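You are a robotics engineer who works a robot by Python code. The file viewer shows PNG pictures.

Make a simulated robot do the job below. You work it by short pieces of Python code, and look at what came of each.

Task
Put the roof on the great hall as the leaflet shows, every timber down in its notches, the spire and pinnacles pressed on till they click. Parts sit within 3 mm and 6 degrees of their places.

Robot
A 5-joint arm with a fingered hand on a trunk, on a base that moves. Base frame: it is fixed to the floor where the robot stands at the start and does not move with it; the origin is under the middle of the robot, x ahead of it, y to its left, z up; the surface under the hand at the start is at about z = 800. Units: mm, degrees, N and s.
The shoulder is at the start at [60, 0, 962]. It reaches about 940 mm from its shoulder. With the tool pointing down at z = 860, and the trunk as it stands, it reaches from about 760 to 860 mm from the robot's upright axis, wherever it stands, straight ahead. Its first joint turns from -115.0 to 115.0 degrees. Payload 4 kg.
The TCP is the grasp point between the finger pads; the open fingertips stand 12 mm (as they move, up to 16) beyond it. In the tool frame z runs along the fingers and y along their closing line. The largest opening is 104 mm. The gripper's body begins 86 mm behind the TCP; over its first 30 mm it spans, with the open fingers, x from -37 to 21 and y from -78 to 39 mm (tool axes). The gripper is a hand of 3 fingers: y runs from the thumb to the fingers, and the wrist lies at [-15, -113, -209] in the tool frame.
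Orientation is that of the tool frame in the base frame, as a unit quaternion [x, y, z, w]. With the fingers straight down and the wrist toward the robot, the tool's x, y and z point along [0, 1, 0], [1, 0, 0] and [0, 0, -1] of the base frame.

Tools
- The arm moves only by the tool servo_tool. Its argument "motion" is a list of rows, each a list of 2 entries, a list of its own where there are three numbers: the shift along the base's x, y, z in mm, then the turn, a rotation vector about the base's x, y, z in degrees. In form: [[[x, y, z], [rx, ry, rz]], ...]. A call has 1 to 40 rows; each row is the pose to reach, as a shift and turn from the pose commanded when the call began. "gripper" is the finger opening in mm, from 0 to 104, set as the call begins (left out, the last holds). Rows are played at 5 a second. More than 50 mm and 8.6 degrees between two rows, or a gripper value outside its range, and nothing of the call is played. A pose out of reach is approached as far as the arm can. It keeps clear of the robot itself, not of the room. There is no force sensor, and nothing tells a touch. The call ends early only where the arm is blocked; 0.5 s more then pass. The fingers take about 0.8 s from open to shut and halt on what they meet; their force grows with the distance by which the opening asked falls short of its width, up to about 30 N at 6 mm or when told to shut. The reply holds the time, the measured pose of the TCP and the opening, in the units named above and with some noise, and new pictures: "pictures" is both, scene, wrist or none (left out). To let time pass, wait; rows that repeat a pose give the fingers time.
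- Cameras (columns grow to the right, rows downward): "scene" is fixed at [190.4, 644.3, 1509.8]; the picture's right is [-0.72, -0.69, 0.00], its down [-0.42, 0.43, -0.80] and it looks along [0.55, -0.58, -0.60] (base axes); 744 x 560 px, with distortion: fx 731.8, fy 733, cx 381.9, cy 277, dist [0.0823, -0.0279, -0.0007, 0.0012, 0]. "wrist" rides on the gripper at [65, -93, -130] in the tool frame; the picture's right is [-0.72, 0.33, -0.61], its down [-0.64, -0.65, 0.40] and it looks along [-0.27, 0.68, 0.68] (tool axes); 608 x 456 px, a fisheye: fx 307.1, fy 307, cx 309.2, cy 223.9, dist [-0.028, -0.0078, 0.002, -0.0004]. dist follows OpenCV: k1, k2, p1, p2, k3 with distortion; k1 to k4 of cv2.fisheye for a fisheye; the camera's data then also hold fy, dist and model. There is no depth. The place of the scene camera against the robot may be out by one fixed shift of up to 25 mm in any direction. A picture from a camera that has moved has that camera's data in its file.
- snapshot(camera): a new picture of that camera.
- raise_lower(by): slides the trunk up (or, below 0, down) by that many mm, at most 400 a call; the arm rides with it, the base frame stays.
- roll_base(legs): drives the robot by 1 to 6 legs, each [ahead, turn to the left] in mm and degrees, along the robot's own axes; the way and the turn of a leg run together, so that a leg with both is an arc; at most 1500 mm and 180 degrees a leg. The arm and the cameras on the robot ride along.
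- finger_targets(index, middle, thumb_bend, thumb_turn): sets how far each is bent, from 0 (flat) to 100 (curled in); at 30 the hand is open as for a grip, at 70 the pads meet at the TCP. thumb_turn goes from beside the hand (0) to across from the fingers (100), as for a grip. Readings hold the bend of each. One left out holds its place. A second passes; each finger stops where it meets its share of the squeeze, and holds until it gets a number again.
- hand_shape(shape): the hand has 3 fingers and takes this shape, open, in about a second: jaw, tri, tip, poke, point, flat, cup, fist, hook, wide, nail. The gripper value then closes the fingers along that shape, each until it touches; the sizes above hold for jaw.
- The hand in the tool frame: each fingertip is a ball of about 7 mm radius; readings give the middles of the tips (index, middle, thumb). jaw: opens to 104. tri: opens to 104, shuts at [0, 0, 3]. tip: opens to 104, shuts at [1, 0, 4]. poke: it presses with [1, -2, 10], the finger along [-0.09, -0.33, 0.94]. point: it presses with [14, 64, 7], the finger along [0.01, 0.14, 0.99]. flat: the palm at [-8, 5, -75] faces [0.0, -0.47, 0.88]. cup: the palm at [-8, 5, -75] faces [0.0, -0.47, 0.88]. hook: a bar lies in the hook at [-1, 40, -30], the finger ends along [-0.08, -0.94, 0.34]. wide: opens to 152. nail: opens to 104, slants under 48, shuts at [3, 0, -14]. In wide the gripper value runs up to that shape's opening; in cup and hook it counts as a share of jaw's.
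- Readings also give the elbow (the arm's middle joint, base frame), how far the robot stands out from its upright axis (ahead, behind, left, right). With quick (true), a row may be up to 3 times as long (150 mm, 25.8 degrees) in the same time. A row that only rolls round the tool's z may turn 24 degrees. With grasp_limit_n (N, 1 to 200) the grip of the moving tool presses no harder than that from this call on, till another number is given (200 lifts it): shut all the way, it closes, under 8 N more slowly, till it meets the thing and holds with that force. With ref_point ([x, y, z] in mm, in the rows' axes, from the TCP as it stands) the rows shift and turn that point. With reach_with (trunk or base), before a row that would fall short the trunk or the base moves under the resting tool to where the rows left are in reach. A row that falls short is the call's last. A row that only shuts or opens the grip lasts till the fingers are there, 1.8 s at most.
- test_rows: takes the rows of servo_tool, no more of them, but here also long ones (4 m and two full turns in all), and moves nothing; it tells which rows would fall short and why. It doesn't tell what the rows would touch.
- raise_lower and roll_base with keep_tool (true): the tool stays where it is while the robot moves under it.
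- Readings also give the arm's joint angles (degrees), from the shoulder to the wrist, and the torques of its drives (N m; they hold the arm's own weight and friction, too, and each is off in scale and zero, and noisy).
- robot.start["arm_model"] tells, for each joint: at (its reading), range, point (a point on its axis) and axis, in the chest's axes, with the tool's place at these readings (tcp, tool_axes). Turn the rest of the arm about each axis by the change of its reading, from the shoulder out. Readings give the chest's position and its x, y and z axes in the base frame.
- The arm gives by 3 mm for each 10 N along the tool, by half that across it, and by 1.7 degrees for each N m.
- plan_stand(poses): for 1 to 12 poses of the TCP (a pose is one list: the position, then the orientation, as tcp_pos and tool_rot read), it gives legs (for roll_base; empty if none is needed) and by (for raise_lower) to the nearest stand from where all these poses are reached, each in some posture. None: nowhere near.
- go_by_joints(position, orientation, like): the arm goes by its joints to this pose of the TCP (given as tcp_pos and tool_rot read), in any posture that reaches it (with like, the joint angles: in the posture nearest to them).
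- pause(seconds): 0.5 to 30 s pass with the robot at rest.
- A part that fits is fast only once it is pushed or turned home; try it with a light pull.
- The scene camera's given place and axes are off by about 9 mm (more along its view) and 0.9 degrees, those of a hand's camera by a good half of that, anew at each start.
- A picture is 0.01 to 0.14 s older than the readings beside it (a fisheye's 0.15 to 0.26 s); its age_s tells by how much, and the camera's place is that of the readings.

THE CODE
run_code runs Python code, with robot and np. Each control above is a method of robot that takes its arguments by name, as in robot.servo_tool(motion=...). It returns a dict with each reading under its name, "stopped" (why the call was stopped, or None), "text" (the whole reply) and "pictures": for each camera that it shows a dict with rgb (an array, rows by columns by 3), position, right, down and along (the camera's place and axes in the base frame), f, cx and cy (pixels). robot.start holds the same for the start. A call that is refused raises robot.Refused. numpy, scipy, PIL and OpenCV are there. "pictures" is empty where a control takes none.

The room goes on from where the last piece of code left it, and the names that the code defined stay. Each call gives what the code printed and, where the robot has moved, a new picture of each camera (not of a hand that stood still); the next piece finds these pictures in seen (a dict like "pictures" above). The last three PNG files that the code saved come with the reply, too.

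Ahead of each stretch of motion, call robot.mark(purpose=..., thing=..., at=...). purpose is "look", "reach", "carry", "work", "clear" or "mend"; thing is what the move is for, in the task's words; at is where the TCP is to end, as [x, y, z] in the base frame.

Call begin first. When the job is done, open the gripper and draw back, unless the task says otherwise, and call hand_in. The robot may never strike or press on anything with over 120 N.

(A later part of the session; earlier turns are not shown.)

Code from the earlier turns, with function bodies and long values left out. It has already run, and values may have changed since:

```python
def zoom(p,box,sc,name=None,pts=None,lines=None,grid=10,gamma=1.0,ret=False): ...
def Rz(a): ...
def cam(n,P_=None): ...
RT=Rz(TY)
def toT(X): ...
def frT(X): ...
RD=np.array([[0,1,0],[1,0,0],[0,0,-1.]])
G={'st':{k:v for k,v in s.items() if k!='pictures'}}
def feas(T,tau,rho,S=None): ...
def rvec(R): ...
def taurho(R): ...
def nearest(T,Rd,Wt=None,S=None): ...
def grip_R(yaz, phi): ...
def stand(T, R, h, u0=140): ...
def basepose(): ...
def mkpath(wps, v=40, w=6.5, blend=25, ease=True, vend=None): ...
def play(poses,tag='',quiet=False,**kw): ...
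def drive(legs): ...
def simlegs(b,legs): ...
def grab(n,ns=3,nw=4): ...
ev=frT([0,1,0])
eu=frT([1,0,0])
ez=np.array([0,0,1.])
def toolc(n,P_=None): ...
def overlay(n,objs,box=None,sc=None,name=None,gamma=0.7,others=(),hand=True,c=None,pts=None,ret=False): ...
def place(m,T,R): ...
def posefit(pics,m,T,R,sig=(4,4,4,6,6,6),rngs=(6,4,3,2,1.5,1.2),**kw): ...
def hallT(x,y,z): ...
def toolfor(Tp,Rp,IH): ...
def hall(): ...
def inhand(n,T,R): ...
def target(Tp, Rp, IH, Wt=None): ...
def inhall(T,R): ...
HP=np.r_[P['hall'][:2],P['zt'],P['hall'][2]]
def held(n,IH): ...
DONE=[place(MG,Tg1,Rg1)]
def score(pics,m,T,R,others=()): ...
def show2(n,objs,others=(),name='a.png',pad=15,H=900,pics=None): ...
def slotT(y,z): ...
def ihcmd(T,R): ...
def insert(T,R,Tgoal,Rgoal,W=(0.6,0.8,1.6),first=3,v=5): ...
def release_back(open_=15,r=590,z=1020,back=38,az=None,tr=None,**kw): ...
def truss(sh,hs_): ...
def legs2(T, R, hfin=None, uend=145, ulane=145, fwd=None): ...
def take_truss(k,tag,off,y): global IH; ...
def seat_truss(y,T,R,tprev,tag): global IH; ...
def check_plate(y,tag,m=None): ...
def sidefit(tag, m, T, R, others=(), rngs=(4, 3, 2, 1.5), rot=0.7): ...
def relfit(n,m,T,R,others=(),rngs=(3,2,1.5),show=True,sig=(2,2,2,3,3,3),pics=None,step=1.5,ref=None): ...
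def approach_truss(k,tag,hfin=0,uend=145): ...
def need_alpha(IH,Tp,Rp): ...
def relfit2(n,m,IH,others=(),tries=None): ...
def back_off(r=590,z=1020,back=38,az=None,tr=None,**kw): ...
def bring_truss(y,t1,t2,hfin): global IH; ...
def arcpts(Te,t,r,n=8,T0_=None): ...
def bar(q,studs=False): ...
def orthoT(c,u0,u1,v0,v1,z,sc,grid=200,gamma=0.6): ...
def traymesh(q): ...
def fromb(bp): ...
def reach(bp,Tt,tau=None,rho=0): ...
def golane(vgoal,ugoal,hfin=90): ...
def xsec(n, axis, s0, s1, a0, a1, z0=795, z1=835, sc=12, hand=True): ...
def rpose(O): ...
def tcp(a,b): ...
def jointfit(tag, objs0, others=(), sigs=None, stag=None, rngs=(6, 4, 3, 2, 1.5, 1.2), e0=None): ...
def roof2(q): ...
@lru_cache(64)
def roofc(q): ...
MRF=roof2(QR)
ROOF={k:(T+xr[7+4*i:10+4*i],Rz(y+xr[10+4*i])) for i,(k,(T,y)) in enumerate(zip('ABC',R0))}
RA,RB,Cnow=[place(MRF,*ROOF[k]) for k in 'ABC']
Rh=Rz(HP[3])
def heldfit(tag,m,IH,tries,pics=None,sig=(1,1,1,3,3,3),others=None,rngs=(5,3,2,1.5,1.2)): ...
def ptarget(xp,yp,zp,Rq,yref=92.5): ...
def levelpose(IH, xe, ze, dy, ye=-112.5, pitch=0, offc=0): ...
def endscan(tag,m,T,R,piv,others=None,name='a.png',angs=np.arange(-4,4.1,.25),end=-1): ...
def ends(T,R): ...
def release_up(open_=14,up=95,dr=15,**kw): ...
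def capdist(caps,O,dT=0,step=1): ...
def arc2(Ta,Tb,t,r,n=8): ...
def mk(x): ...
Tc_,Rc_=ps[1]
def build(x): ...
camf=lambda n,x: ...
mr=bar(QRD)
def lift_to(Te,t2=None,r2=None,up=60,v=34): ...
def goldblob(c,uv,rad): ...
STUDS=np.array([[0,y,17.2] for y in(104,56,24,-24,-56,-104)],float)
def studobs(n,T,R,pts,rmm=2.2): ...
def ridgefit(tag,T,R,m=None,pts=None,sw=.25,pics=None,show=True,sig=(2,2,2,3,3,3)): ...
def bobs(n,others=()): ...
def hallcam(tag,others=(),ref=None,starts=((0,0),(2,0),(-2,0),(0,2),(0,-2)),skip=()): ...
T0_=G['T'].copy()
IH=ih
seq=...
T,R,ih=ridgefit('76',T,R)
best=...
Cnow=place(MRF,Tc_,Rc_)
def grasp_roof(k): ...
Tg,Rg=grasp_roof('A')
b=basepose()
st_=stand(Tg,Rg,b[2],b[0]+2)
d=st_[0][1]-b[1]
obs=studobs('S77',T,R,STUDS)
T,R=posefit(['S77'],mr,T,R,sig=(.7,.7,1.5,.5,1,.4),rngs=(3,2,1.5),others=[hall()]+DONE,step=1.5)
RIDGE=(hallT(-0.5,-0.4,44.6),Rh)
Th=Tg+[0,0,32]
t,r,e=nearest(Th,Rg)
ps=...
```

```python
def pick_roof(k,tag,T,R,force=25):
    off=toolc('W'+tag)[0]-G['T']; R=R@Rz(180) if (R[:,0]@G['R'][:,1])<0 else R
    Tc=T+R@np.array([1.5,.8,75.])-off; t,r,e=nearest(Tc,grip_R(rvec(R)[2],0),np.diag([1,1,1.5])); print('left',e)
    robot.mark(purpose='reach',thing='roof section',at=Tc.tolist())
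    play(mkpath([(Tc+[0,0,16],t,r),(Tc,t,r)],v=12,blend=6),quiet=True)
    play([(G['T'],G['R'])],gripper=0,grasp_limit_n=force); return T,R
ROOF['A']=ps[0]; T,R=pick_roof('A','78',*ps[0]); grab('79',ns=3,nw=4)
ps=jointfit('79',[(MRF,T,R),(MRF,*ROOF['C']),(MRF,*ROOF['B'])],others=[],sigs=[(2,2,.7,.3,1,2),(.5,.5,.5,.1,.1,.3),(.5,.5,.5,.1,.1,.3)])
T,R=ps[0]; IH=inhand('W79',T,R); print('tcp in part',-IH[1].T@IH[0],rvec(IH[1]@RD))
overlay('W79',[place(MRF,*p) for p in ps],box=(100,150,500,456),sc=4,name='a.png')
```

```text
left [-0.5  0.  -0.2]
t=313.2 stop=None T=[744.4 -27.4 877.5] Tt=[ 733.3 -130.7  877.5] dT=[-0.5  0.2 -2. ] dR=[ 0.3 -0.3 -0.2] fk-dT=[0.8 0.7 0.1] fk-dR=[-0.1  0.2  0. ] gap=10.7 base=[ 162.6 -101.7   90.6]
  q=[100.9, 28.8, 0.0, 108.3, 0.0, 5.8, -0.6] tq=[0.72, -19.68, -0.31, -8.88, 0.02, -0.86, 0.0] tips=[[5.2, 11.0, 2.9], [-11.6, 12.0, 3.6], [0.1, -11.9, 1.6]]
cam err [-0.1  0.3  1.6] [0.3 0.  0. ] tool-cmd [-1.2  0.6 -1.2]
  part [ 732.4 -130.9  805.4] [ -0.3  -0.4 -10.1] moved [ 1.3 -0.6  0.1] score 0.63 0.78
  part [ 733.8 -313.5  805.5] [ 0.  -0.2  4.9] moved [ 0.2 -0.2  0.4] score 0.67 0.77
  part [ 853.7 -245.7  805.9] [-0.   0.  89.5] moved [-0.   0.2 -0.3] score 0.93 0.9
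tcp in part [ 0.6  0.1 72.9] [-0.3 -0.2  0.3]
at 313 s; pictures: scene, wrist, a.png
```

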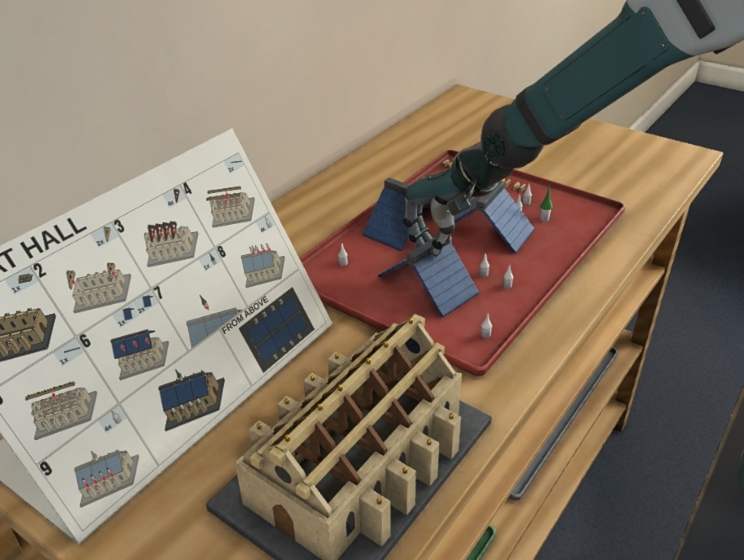

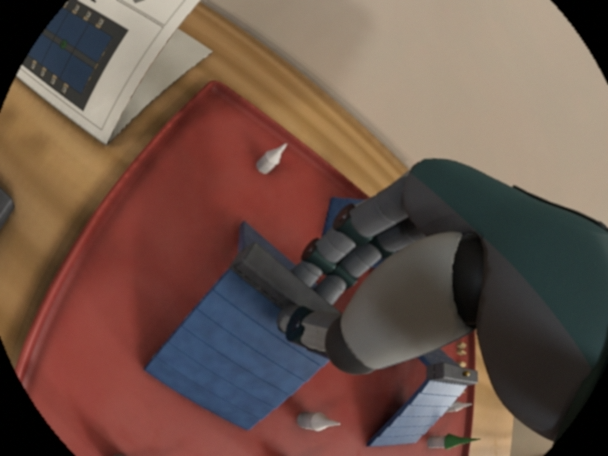

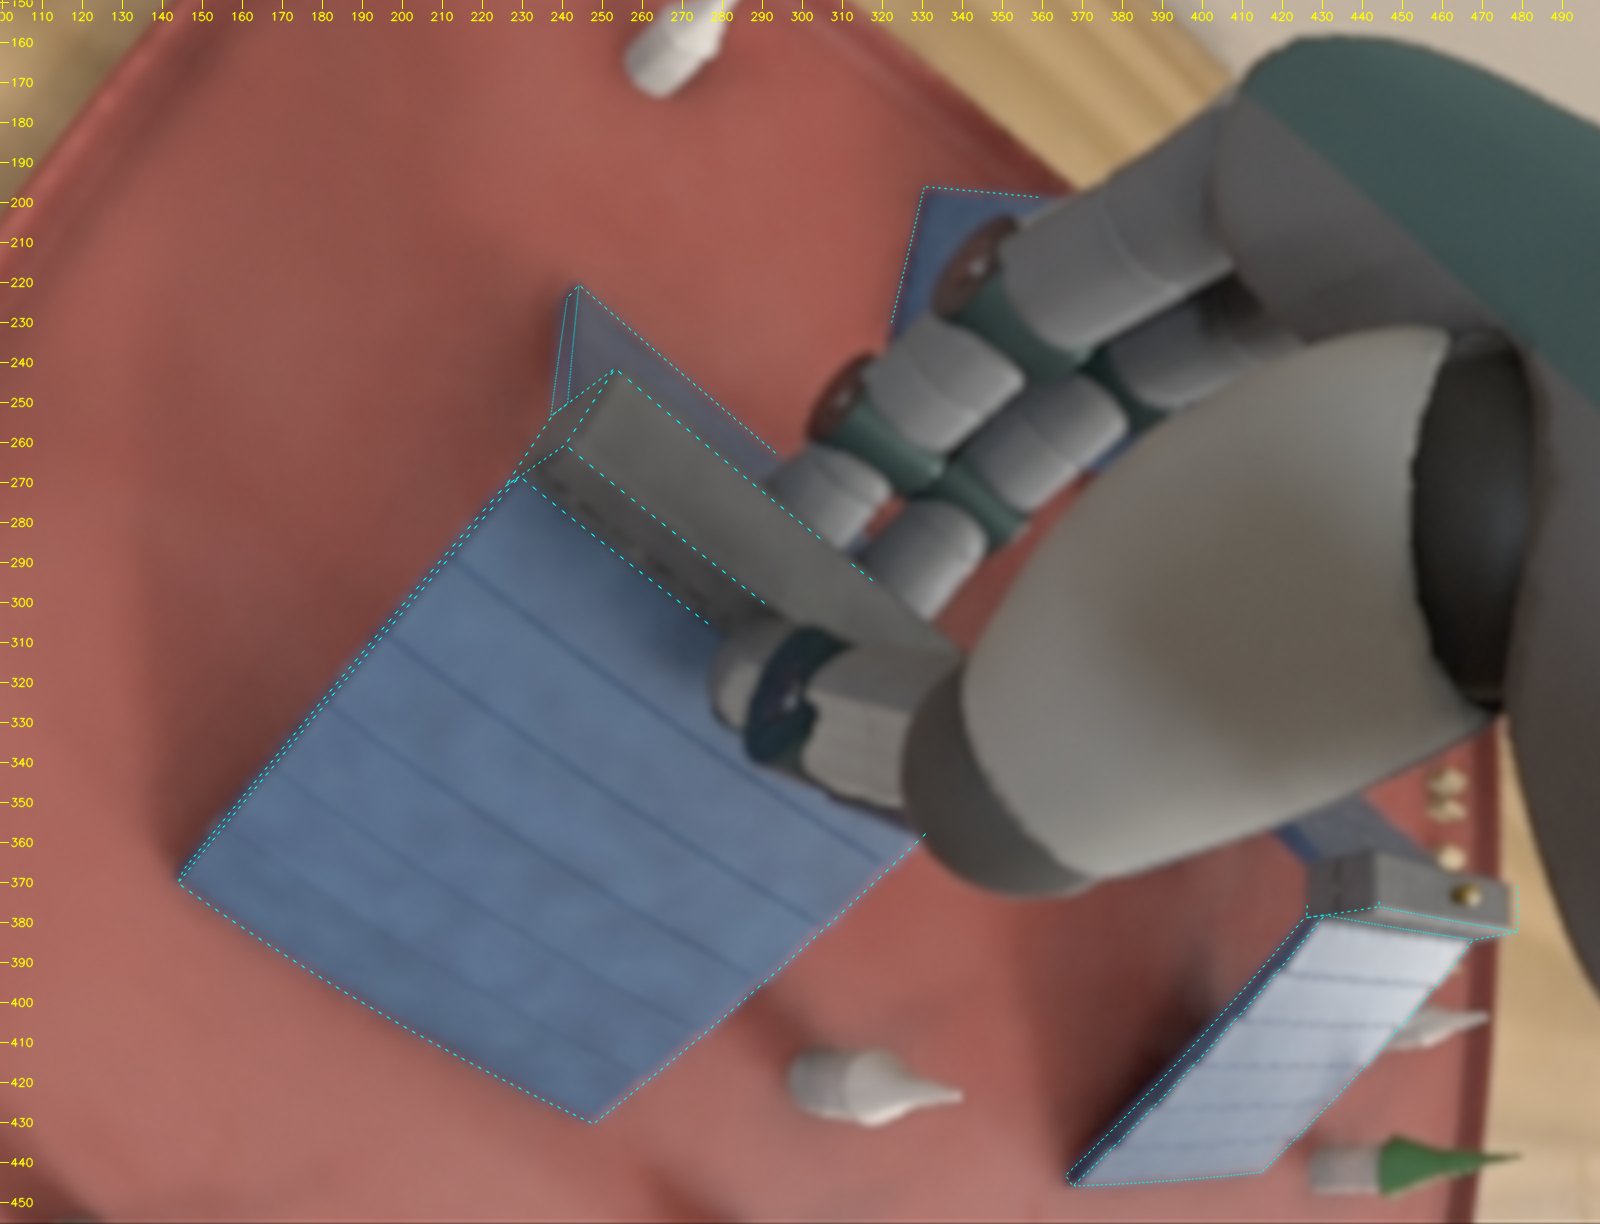

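```python
YR=-80.4; Tp=hallT(-.5,YR,0.5); Tt,Rt=toolfor(Tp,Rh,IH); b=basepose(); st_=stand(Tt,Rt,b[2],b[0]-2.3); d=st_[0][1]-b[1]; e=simlegs(b,[[d,0]])
Te=Tt-frT(np.r_[e[:2]-b[:2],0]); Te[2]=997; tg,rg,_=taurho(Rt)
t,r,_=taurho(G['R']); T0_=G['T'].copy(); p1=[(T0_+[0,0,4]+ev*.5,G['R']),(T0_+[0,0,12]+ev*2,G['R'])]; G['T']=p1[-1][0]
p2=mkpath([(T0_+[0,0,65]+ev*8,t,r),(Te,tg+1,rg)],v=28,blend=30); G['T']=T0_
robot.mark(purpose='carry',thing='roof section',at=Tt.tolist())
play(p1+p2); grab('80',ns=3,nw=4)
T,R,ih=heldfit('80',MRF,(IH[0],IH[1]),[(x_,0,z) for z in(-3,0,3) for x_ in(-4,0,4)],others=[hall()]+DONE,sig=(1.5,1.5,1.5,3,3,3))
show2('80',[place(MRF,T,R)])
```

```text
t=316.1 stop=None T=[616.   64.4 994.7] Tt=[619.  -22.  994.7] dT=[-1.   0.  -2.3] dR=[ 0.1 -0.   0. ] fk-dT=[0.7 1.  0.6] fk-dR=[-0.   0.1  0.1] gap=9.9 base=[ 162.7 -101.6   90.6]
  q=[90.0, -0.7, 0.0, 126.7, 0.0, 16.4, 0.4] tq=[-0.06, -10.53, -0.32, -10.88, 0.04, -0.79, 0.07] tips=[[5.3, 10.4, 2.0], [-9.5, 10.6, 2.8], [0.1, -11.9, 1.6]]
score 0.64 in hall [   1.4 -214.2   37.1] [ 1.  -0.4 -0.5] tcp in part [ 0.3  0.2 73.6] rot [0.5 1.  0.6]
score 0.64 in hall [   1.4 -214.2   37.1] [ 1.1 -0.5 -0.5] tcp in part [ 0.3  0.2 73.6] rot [0.5 1.  0.6]
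score 0.64 in hall [   1.4 -214.3   37.1] [ 1.  -0.4 -0.6] tcp in part [ 0.3  0.2 73.6] rot [0.5 0.9 0.7]
at 316 s; pictures: scene, wrist, a.png
```

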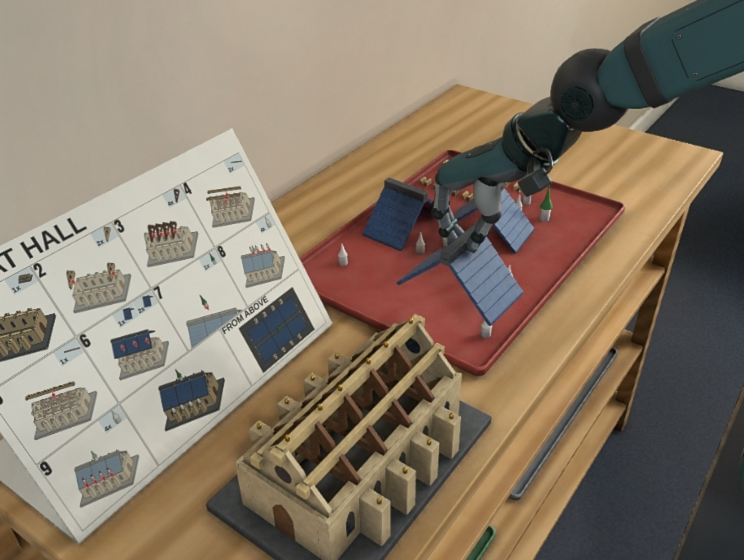

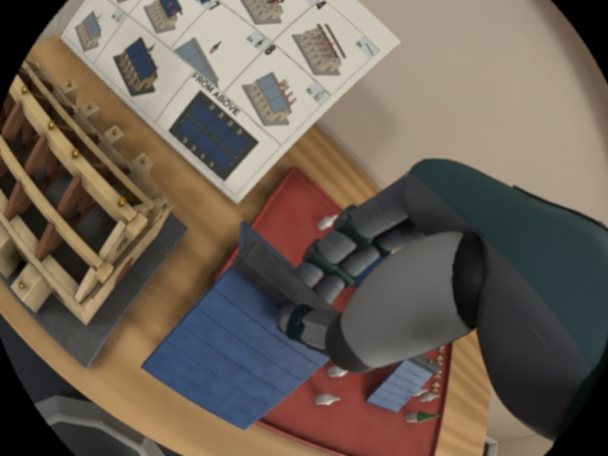

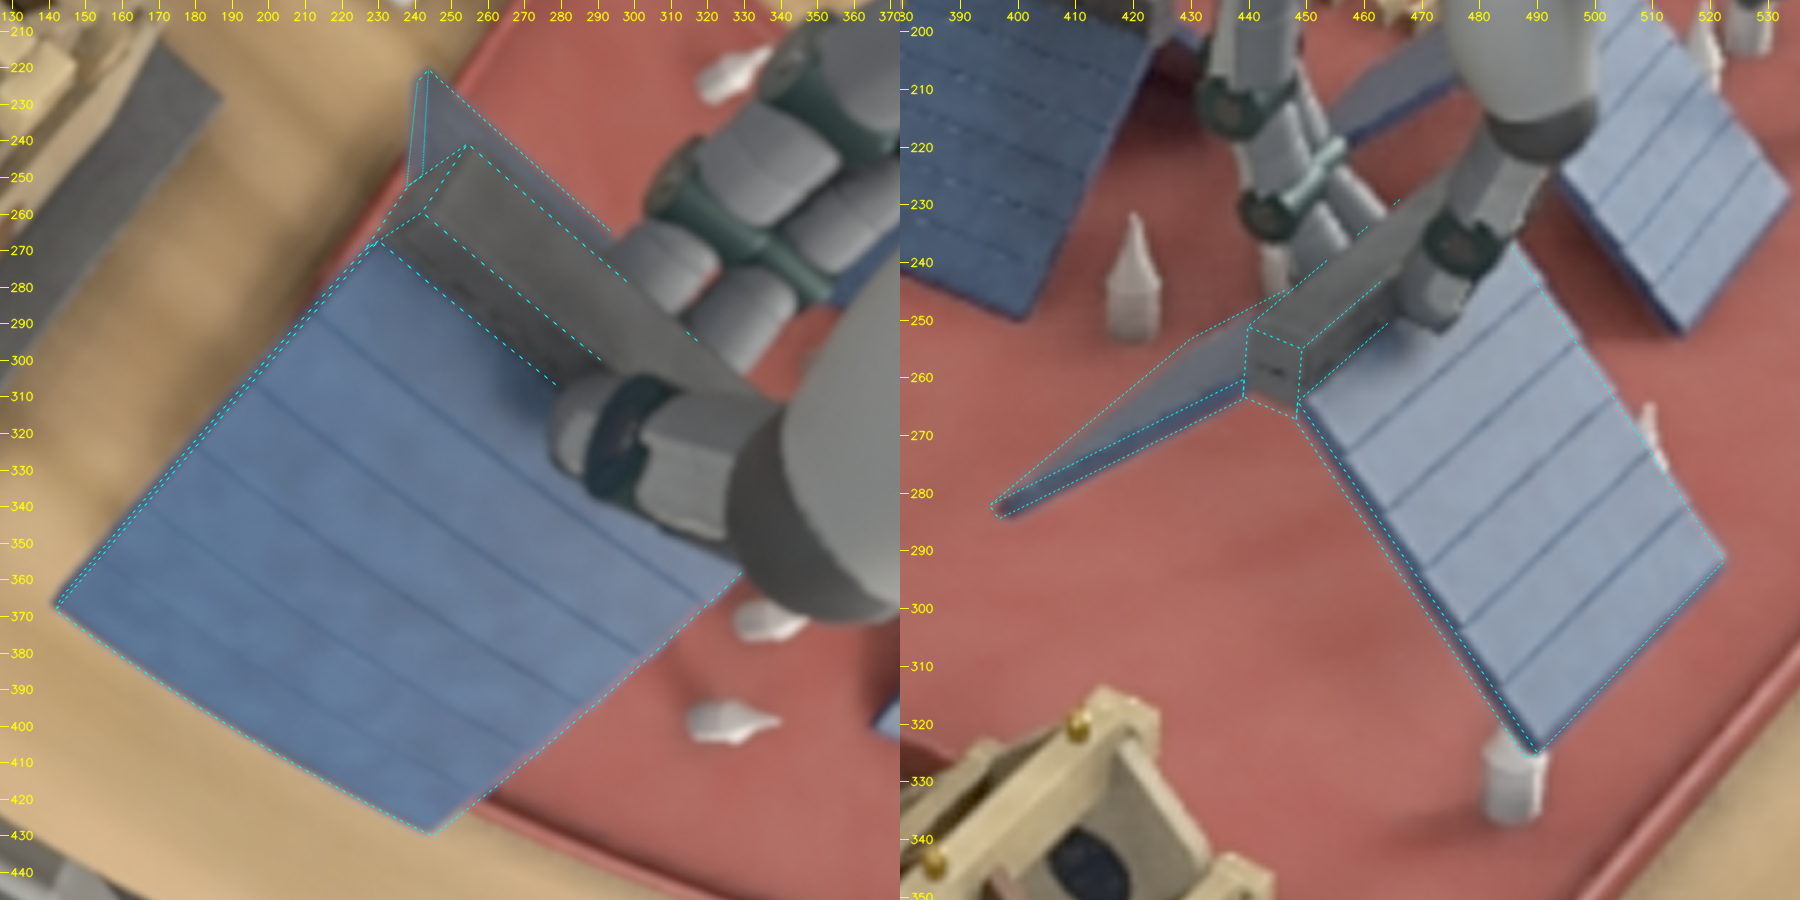

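```python
IH=ih; Tt,Rt=toolfor(Tp,Rh,IH); b=basepose(); st_=stand(Tt,Rt,b[2],b[0]-1.5); d=st_[0][1]-b[1]; print(d)
drive([[d,0]]); grab('81',ns=3,nw=4)
hallcam('81',others=[place(MRF,*held('81',IH))])
T,R,ih=heldfit('81',MRF,IH,[(x_,0,z) for z in(-3,0,3) for x_ in(-3,0,3)],pics=['W81','S81'],sig=(1.5,1.5,1.5,3,3,3)); print(need_alpha(ih,Tp,Rh))
show2('81',[place(MRF,T,R)],others=[hall()]+DONE)
```

```text
141.76372442613135
t=317.6 stop=None T=[595.5 204.1 996.5] Tt=[618.1 119.2 996.5] dT=[0. 0. 0.] dR=[-0.1 -0.1 -0.1] fk-dT=[-1.7 -1.7 -1.1] fk-dR=[0.1 0.1 0.1] gap=9.9 base=[158.8  37.2  90.7]
  q=[90.0, -0.7, 0.0, 126.6, 0.0, 16.5, 0.4] tq=[0.7, -11.34, -0.31, -10.79, 0.03, -0.86, 0.0] tips=[[5.3, 10.4, 2.0], [-10.7, 11.3, 3.2], [0.1, -11.9, 1.6]]
hall score 0.72 studs 7 cam err [ 0.8 -2.2 -0.5] [ 0.   0.2 -0.1] tool-cmd [-1.  -2.8 -1.5]
score 0.68 in hall [ -1.4 -75.4  37.3] [ 0.9 -0.1 -0.6] tcp in part [ 0.4 -0.  73.4] rot [ 0.1 -0.1 -0.1]
score 0.67 in hall [ -1.4 -75.4  37.3] [ 0.8 -0.2 -0.8] tcp in part [ 0.5 -0.1 73.5] rot [ 0.1 -0.2  0.1]
score 0.67 in hall [ -1.4 -75.5  37.3] [ 0.8 -0.2 -0.8] tcp in part [ 0.5 -0.1 73.5] rot [ 0.1 -0.2  0.1]
(np.float64(-0.12995787583420082), np.float64(0.21593784770540836), np.float64(345.7315647936506))
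at 318 s; pictures: scene, wrist, a.png
```

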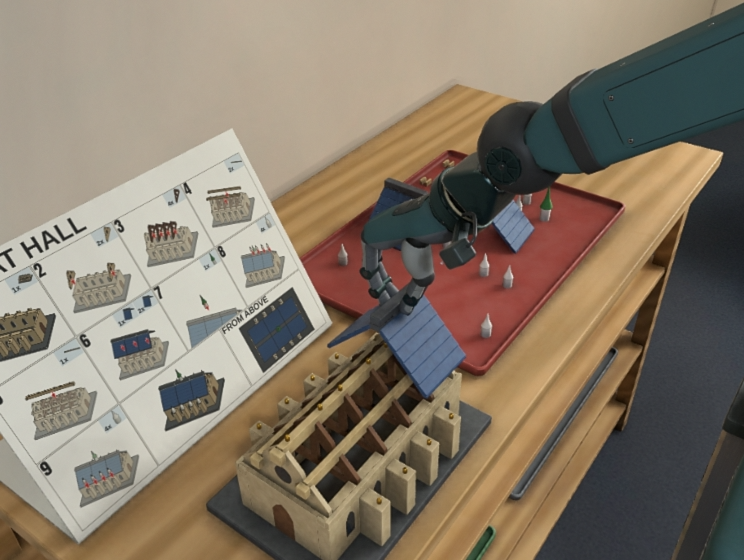

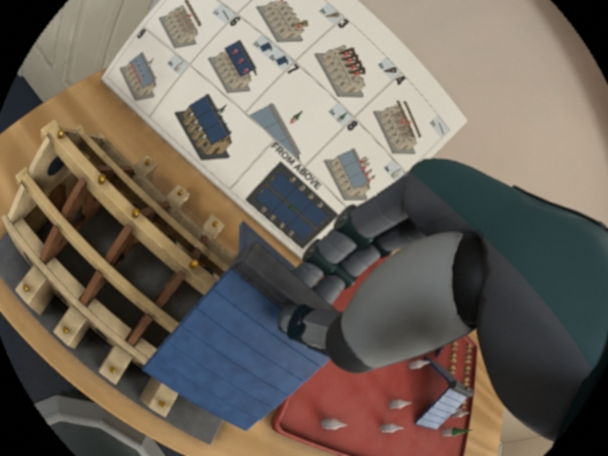

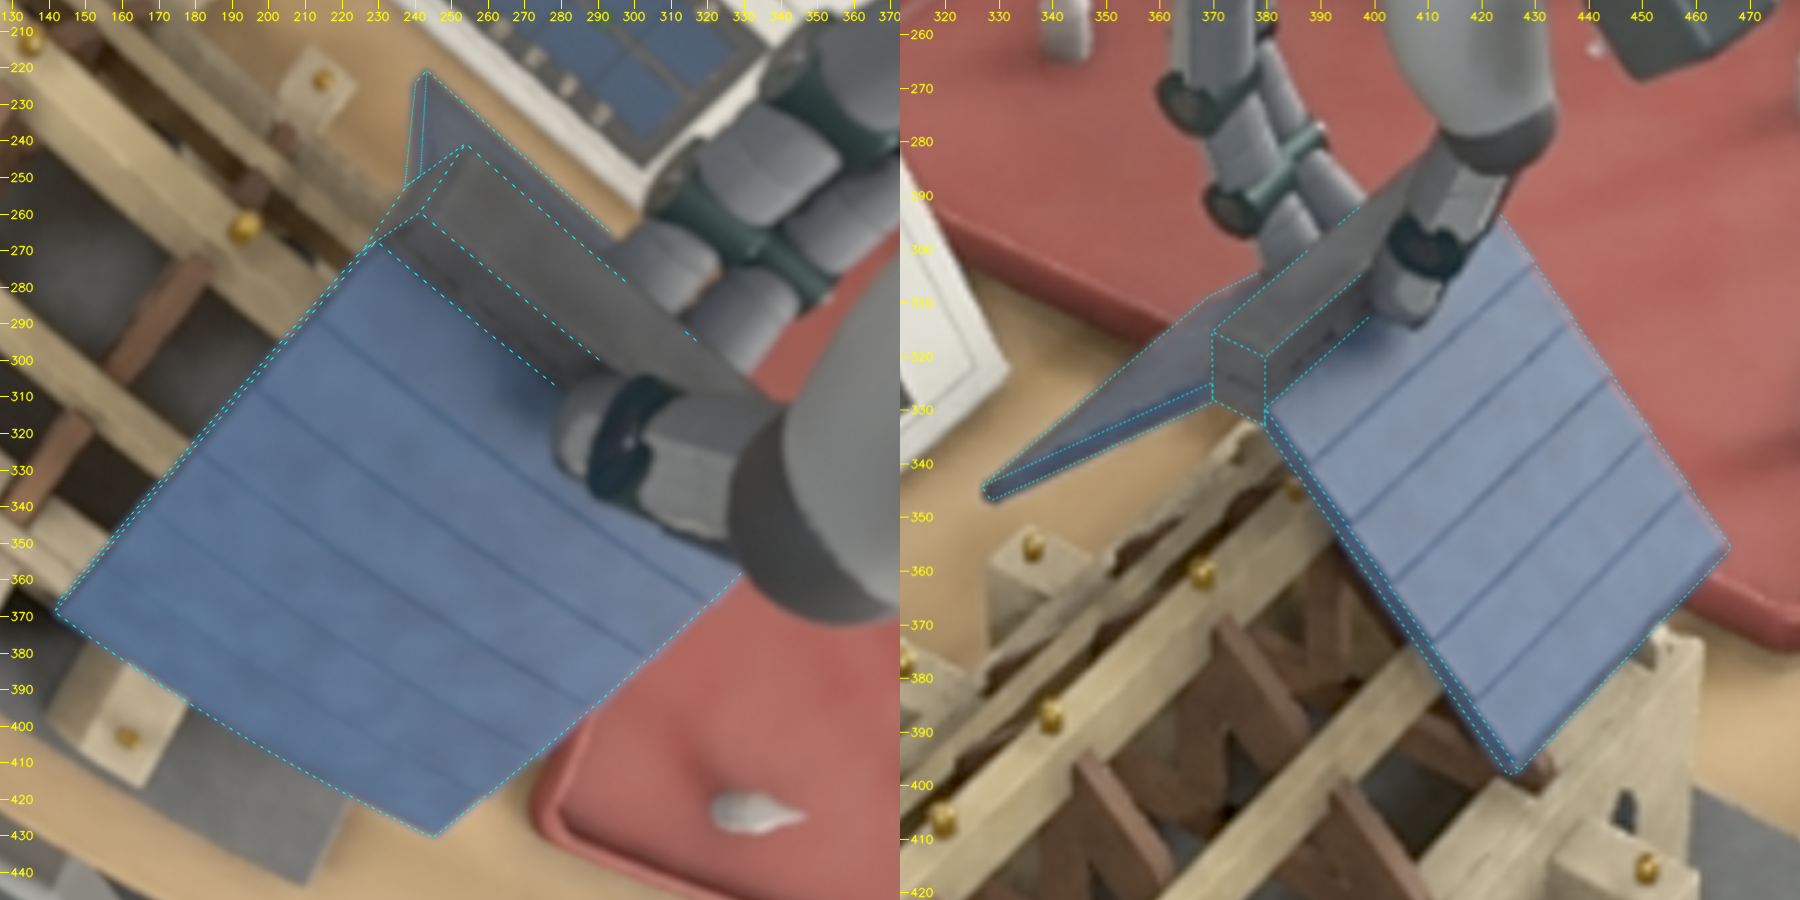

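```python
CB=np.array([0,0,59.1])
def roofgoal(T,R,y,z,x=-.5):
    ih=ihcmd(T+R@CB,R); Tc,t,r,e=target(hallT(x,y,z),Rh,ih,np.diag([1,1,1.2])@Rh.T); print('left error',e,'shift',RT.T@(Tc-G['T'])); return Tc,t,r
def roofrep(T,R):
    print('cap bottom',Rh.T@(T+R@CB-HP[:3]),'rot',rvec(Rh.T@R),'holes',[(Rh.T@(T+R@(CB+[0,s,0])-HP[:3])).round(1).tolist() for s in(24,-24)])
def rooffit(tag,IH,m=None,tries=None):
    m=m or MRF; hallcam(tag,others=[place(m,*held(tag,IH))])
    T,R,ih=heldfit(tag,m,IH,tries or [(0,0,0),(2,0,0),(-2,0,0)],pics=['W'+tag,'S'+tag],sig=(1.5,1.5,1.5,3,3,3)); roofrep(T,R); show2(tag,[place(m,T,R)],others=[hall()]+DONE); return T,R,ih
IH=ih; Tc,t,r=roofgoal(T,R,YR,69.5)
robot.mark(purpose='carry',thing='roof section',at=Tc.tolist())
play(mkpath([(Tc+[0,0,12],t,r),(Tc,t,r)],v=9,blend=6)); grab('82',ns=4,nw=4); T,R,ih=rooffit('82',IH)
```

```text
left error [0.2 0.  0.1] shift [  1.1  -3.9 -27. ]
t=319.1 stop=None T=[595.9 199.6 968. ] Tt=[617.9 114.7 968. ] dT=[-1.2 -0.8 -1.5] dR=[ 0.1 -0.  -0.1] fk-dT=[-0.6 -1.4  0.8] fk-dR=[-0.1 -0.  -0.1] gap=9.9 base=[158.8  36.6  90.7]
  q=[90.4, 2.1, 0.0, 128.4, 0.0, 12.0, -0.7] tq=[0.66, -10.87, -0.34, -9.87, 0.02, -1.0, 0.01] tips=[[5.3, 10.4, 2.0], [-10.7, 11.3, 3.2], [0.1, -11.9, 1.6]]
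hall score 0.68 studs 7 cam err [ 0.5 -0.7  0.4] [-0.1  0.2 -0. ] tool-cmd [-1.  -1.9 -1. ]
score 0.65 in hall [ -0.7 -79.6  11.3] [0.2 0.  0.2] tcp in part [ 0.5  0.3 73.1] rot [ 0.1  0.  -0.3]
score 0.65 in hall [ -0.8 -79.4  11.4] [0.2 0.  0.2] tcp in part [ 0.6  0.1 73. ] rot [ 0.1  0.  -0.2]
score 0.64 in hall [ -1.1 -79.1  11.7] [ 0.3  0.  -0.1] tcp in part [ 1.  -0.1 72.7] rot [0.  0.1 0.1]
cap bottom [ -0.6 -79.8  70.4] rot [0.2 0.  0.2] holes [[-0.7, -55.8, 70.4], [-0.5, -103.8, 70.3]]
at 319 s; pictures: scene, wrist, a.png
```

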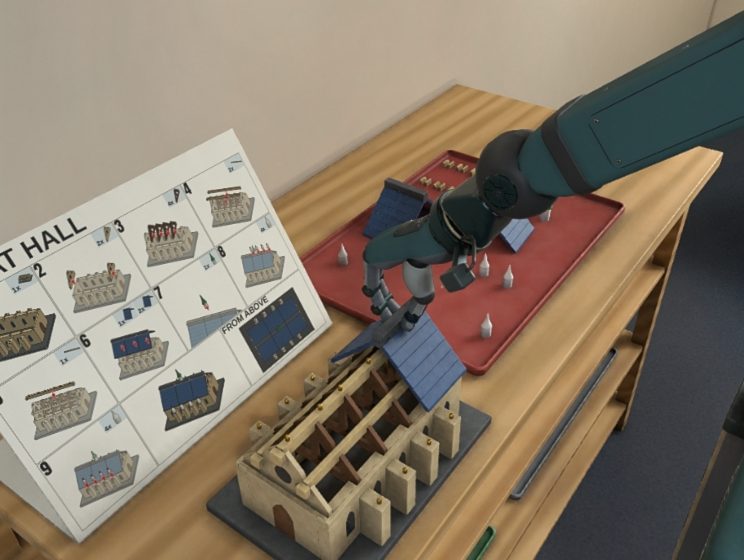

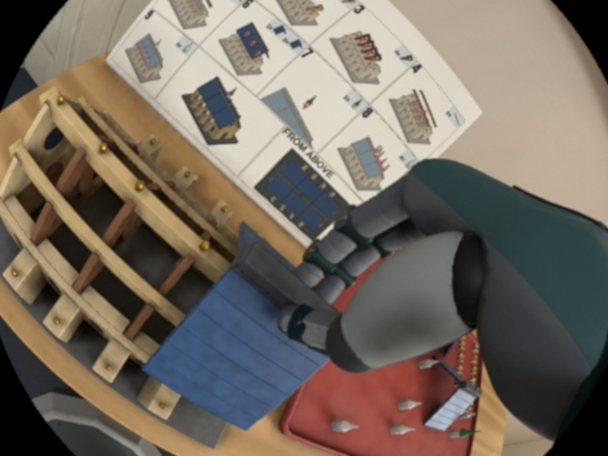

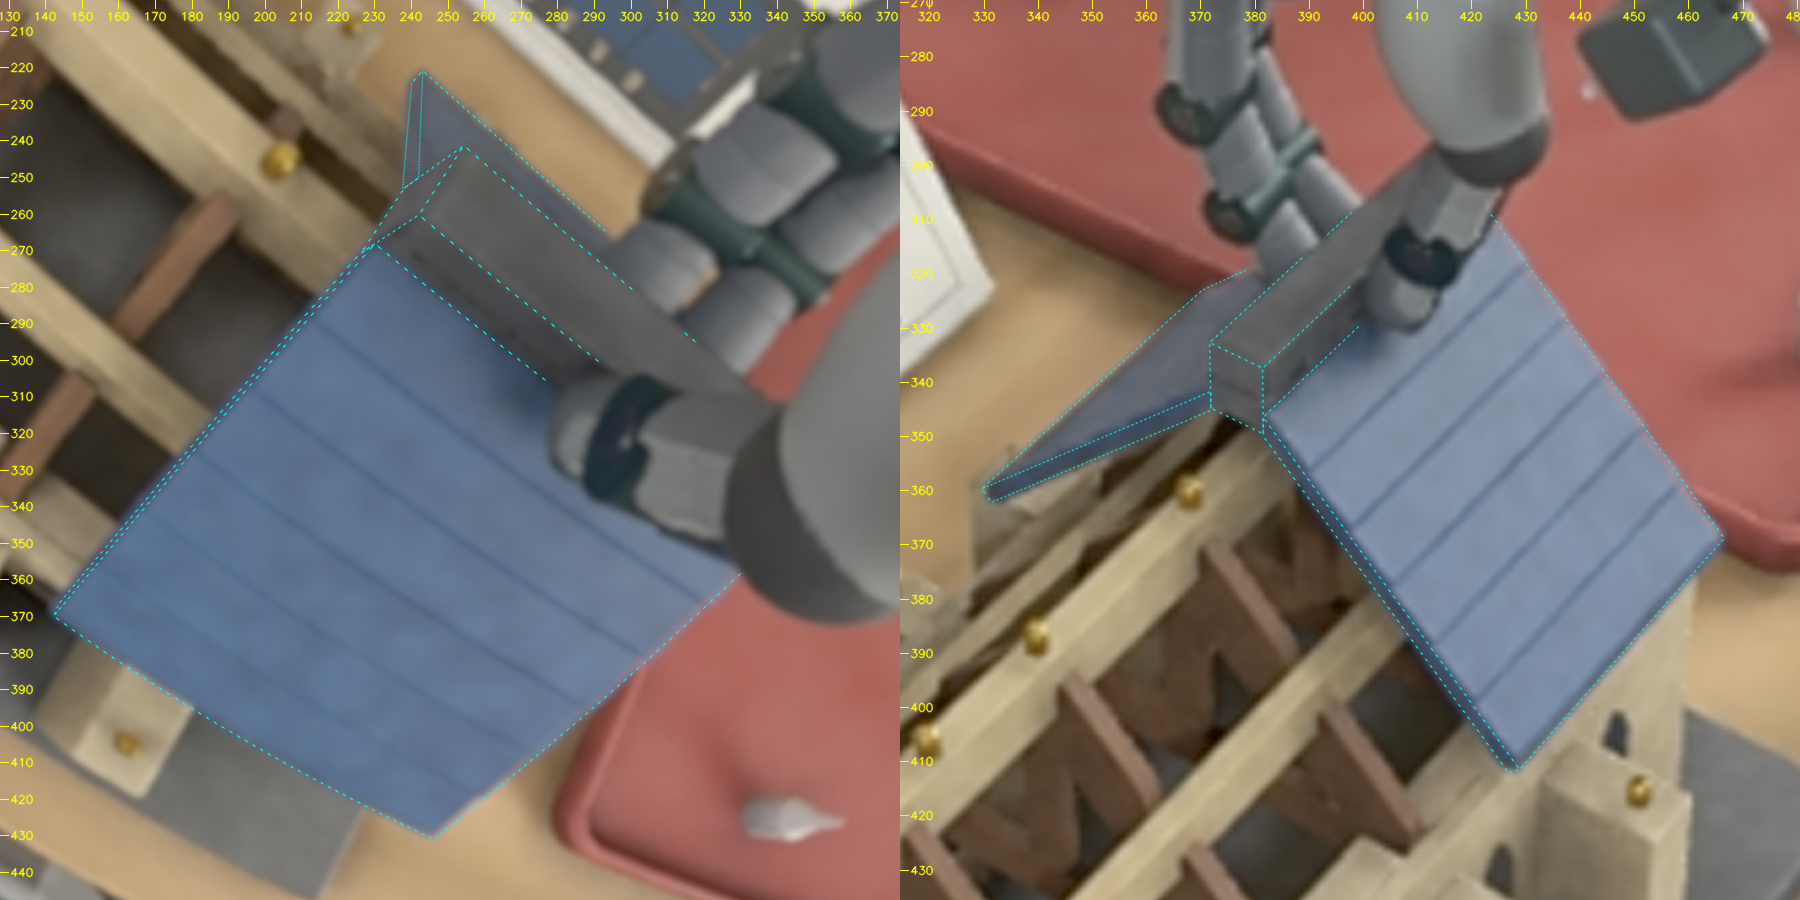

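```python
IH=ih; Tc,t,r=roofgoal(T,R,YR,59.4)
robot.mark(purpose='carry',thing='roof section',at=Tc.tolist())
play(mkpath([(Tc+[0,0,7.5],t,r),(Tc,t,r)],v=2.8,blend=2)); grab('83',ns=4,nw=4); T,R,ih=rooffit('83',IH)
```

```text
left error [0.3 0.  0.1] shift [  0.1  -0.6 -11. ]
t=320.5 stop=None T=[596.2 199.8 958. ] Tt=[618.2 114.9 958. ] dT=[-1.1 -0.  -0.6] dR=[ 0.  0. -0.] fk-dT=[-0.7 -1.6  0.1] fk-dR=[-0.1 -0.  -0.1] gap=10.5 base=[158.8  36.6  90.7]
  q=[90.4, 3.3, 0.0, 129.1, 0.0, 10.1, -0.7] tq=[0.26, -11.31, -0.39, -9.34, 0.02, -0.66, 0.04] tips=[[5.3, 10.4, 2.0], [-11.5, 10.1, 3.2], [0.1, -11.9, 1.6]]
hall score 0.72 studs 8 cam err [0.8 0.4 1.2] [-0.1  0.1 -0.1] tool-cmd [-1.  -1.4  0.3]
score 0.64 in hall [ -0.1 -81.    1.1] [-0.3 -0.4 -0.9] tcp in part [ 0.6  0.9 73.5] rot [-0.4 -0.5  1.1]
score 0.64 in hall [ -0.1 -81.1   1.1] [-0.3 -0.4 -0.9] tcp in part [ 0.6  1.  73.6] rot [-0.4 -0.5  1.1]
score 0.64 in hall [ -0.1 -81.1   1.1] [-0.4 -0.4 -0.9] tcp in part [ 0.6  0.9 73.6] rot [-0.4 -0.6  1.1]
cap bottom [ -0.5 -80.7  60.2] rot [-0.3 -0.4 -0.9] holes [[-0.2, -56.7, 60.1], [-0.9, -104.7, 60.3]]
at 320 s; pictures: scene, wrist, a.png
```

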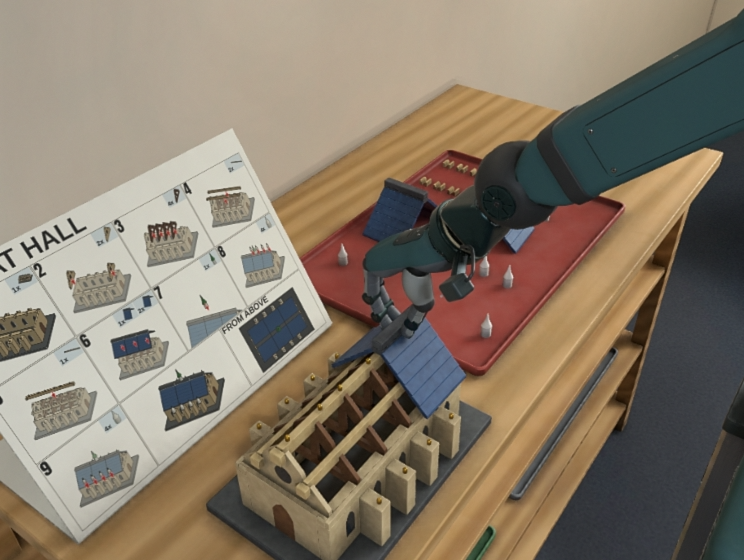

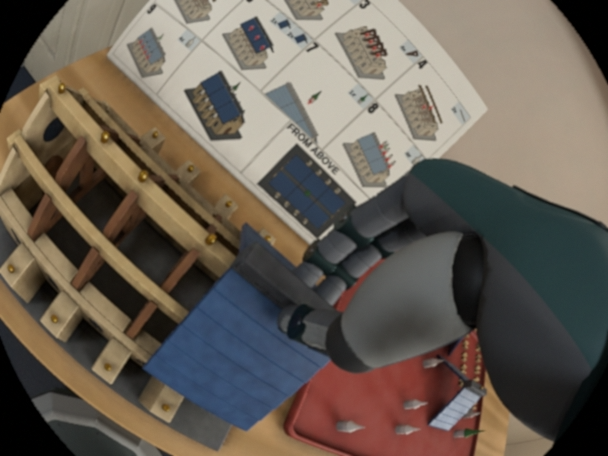

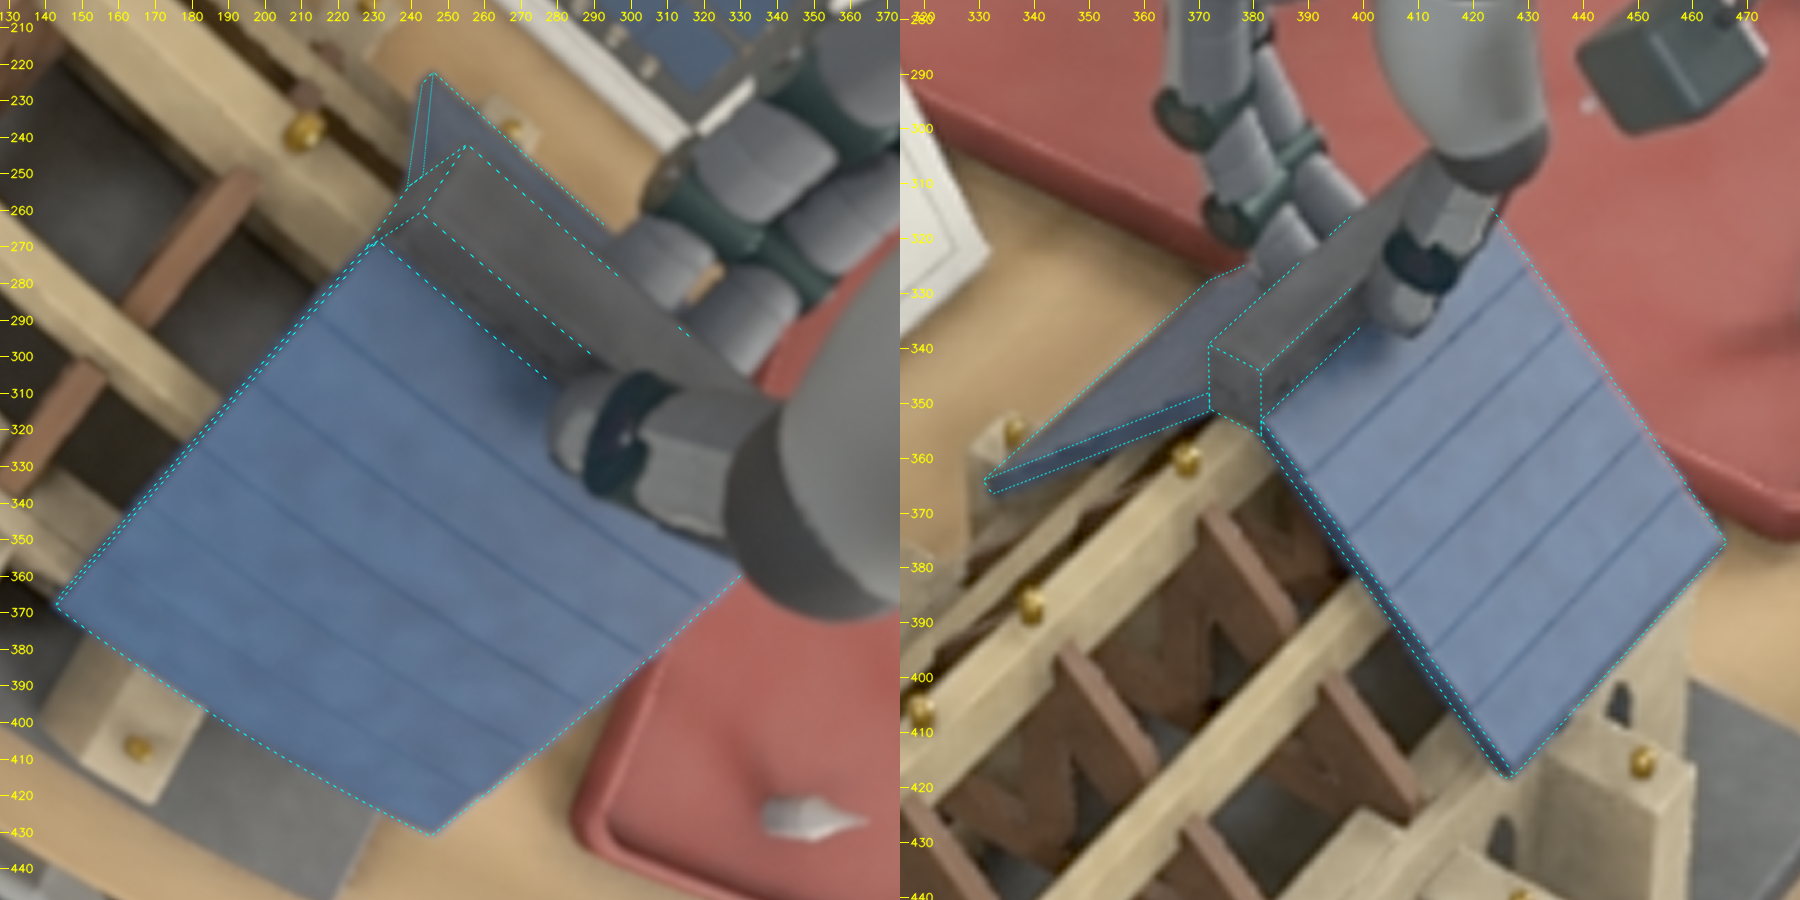

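```python
IH=ih; t,r,_=taurho(G['R']); T0_=G['T'].copy()
robot.mark(purpose='work',thing='roof section',at=(T0_-ez*1.8).tolist())
play([(T0_-ez*1.,G['R']),(T0_-ez*1.8,G['R'])]); grab('84',ns=4,nw=4); T,R,ih=rooffit('84',IH)
```

```text
t=321.1 stop=None T=[596.2 199.9 957.6] Tt=[618.2 115.  957.6] dT=[-1.1  0.1  0.8] dR=[ 0.1 -0.1 -0. ] fk-dT=[-0.2 -0.9  2. ] fk-dR=[-0.   0.  -0.1] gap=10.6 base=[158.8  37.4  90.7]
  q=[90.4, 3.4, 0.0, 129.1, 0.0, 9.9, -0.7] tq=[0.3, -8.85, -0.37, -6.73, 0.03, -0.17, -0.03] tips=[[5.3, 10.4, 2.0], [-11.5, 10.1, 3.2], [0.1, -11.9, 1.6]]
hall score 0.73 studs 8 cam err [ 0.9 -0.6  0.5] [-0.   0.2 -0. ] tool-cmd [-1.  -1.4  0.7]
score 0.66 in hall [ -0.2 -80.9   0.6] [-0.4 -0.4 -0.8] tcp in part [ 0.7  0.7 72.7] rot [ 0.  -0.2 -0. ]
score 0.66 in hall [ -0.1 -81.1   0.5] [-0.5 -0.4 -0.9] tcp in part [ 0.6  0.8 72.8] rot [ 0.  -0.3  0. ]
score 0.66 in hall [ -0.1 -81.2   0.4] [-0.5 -0.4 -1. ] tcp in part [ 0.6  0.8 72.9] rot [ 0.  -0.3  0.1]
cap bottom [ -0.6 -80.5  59.7] rot [-0.4 -0.4 -0.8] holes [[-0.3, -56.5, 59.5], [-1.0, -104.5, 59.8]]
at 321 s; pictures: scene, wrist, a.png
```

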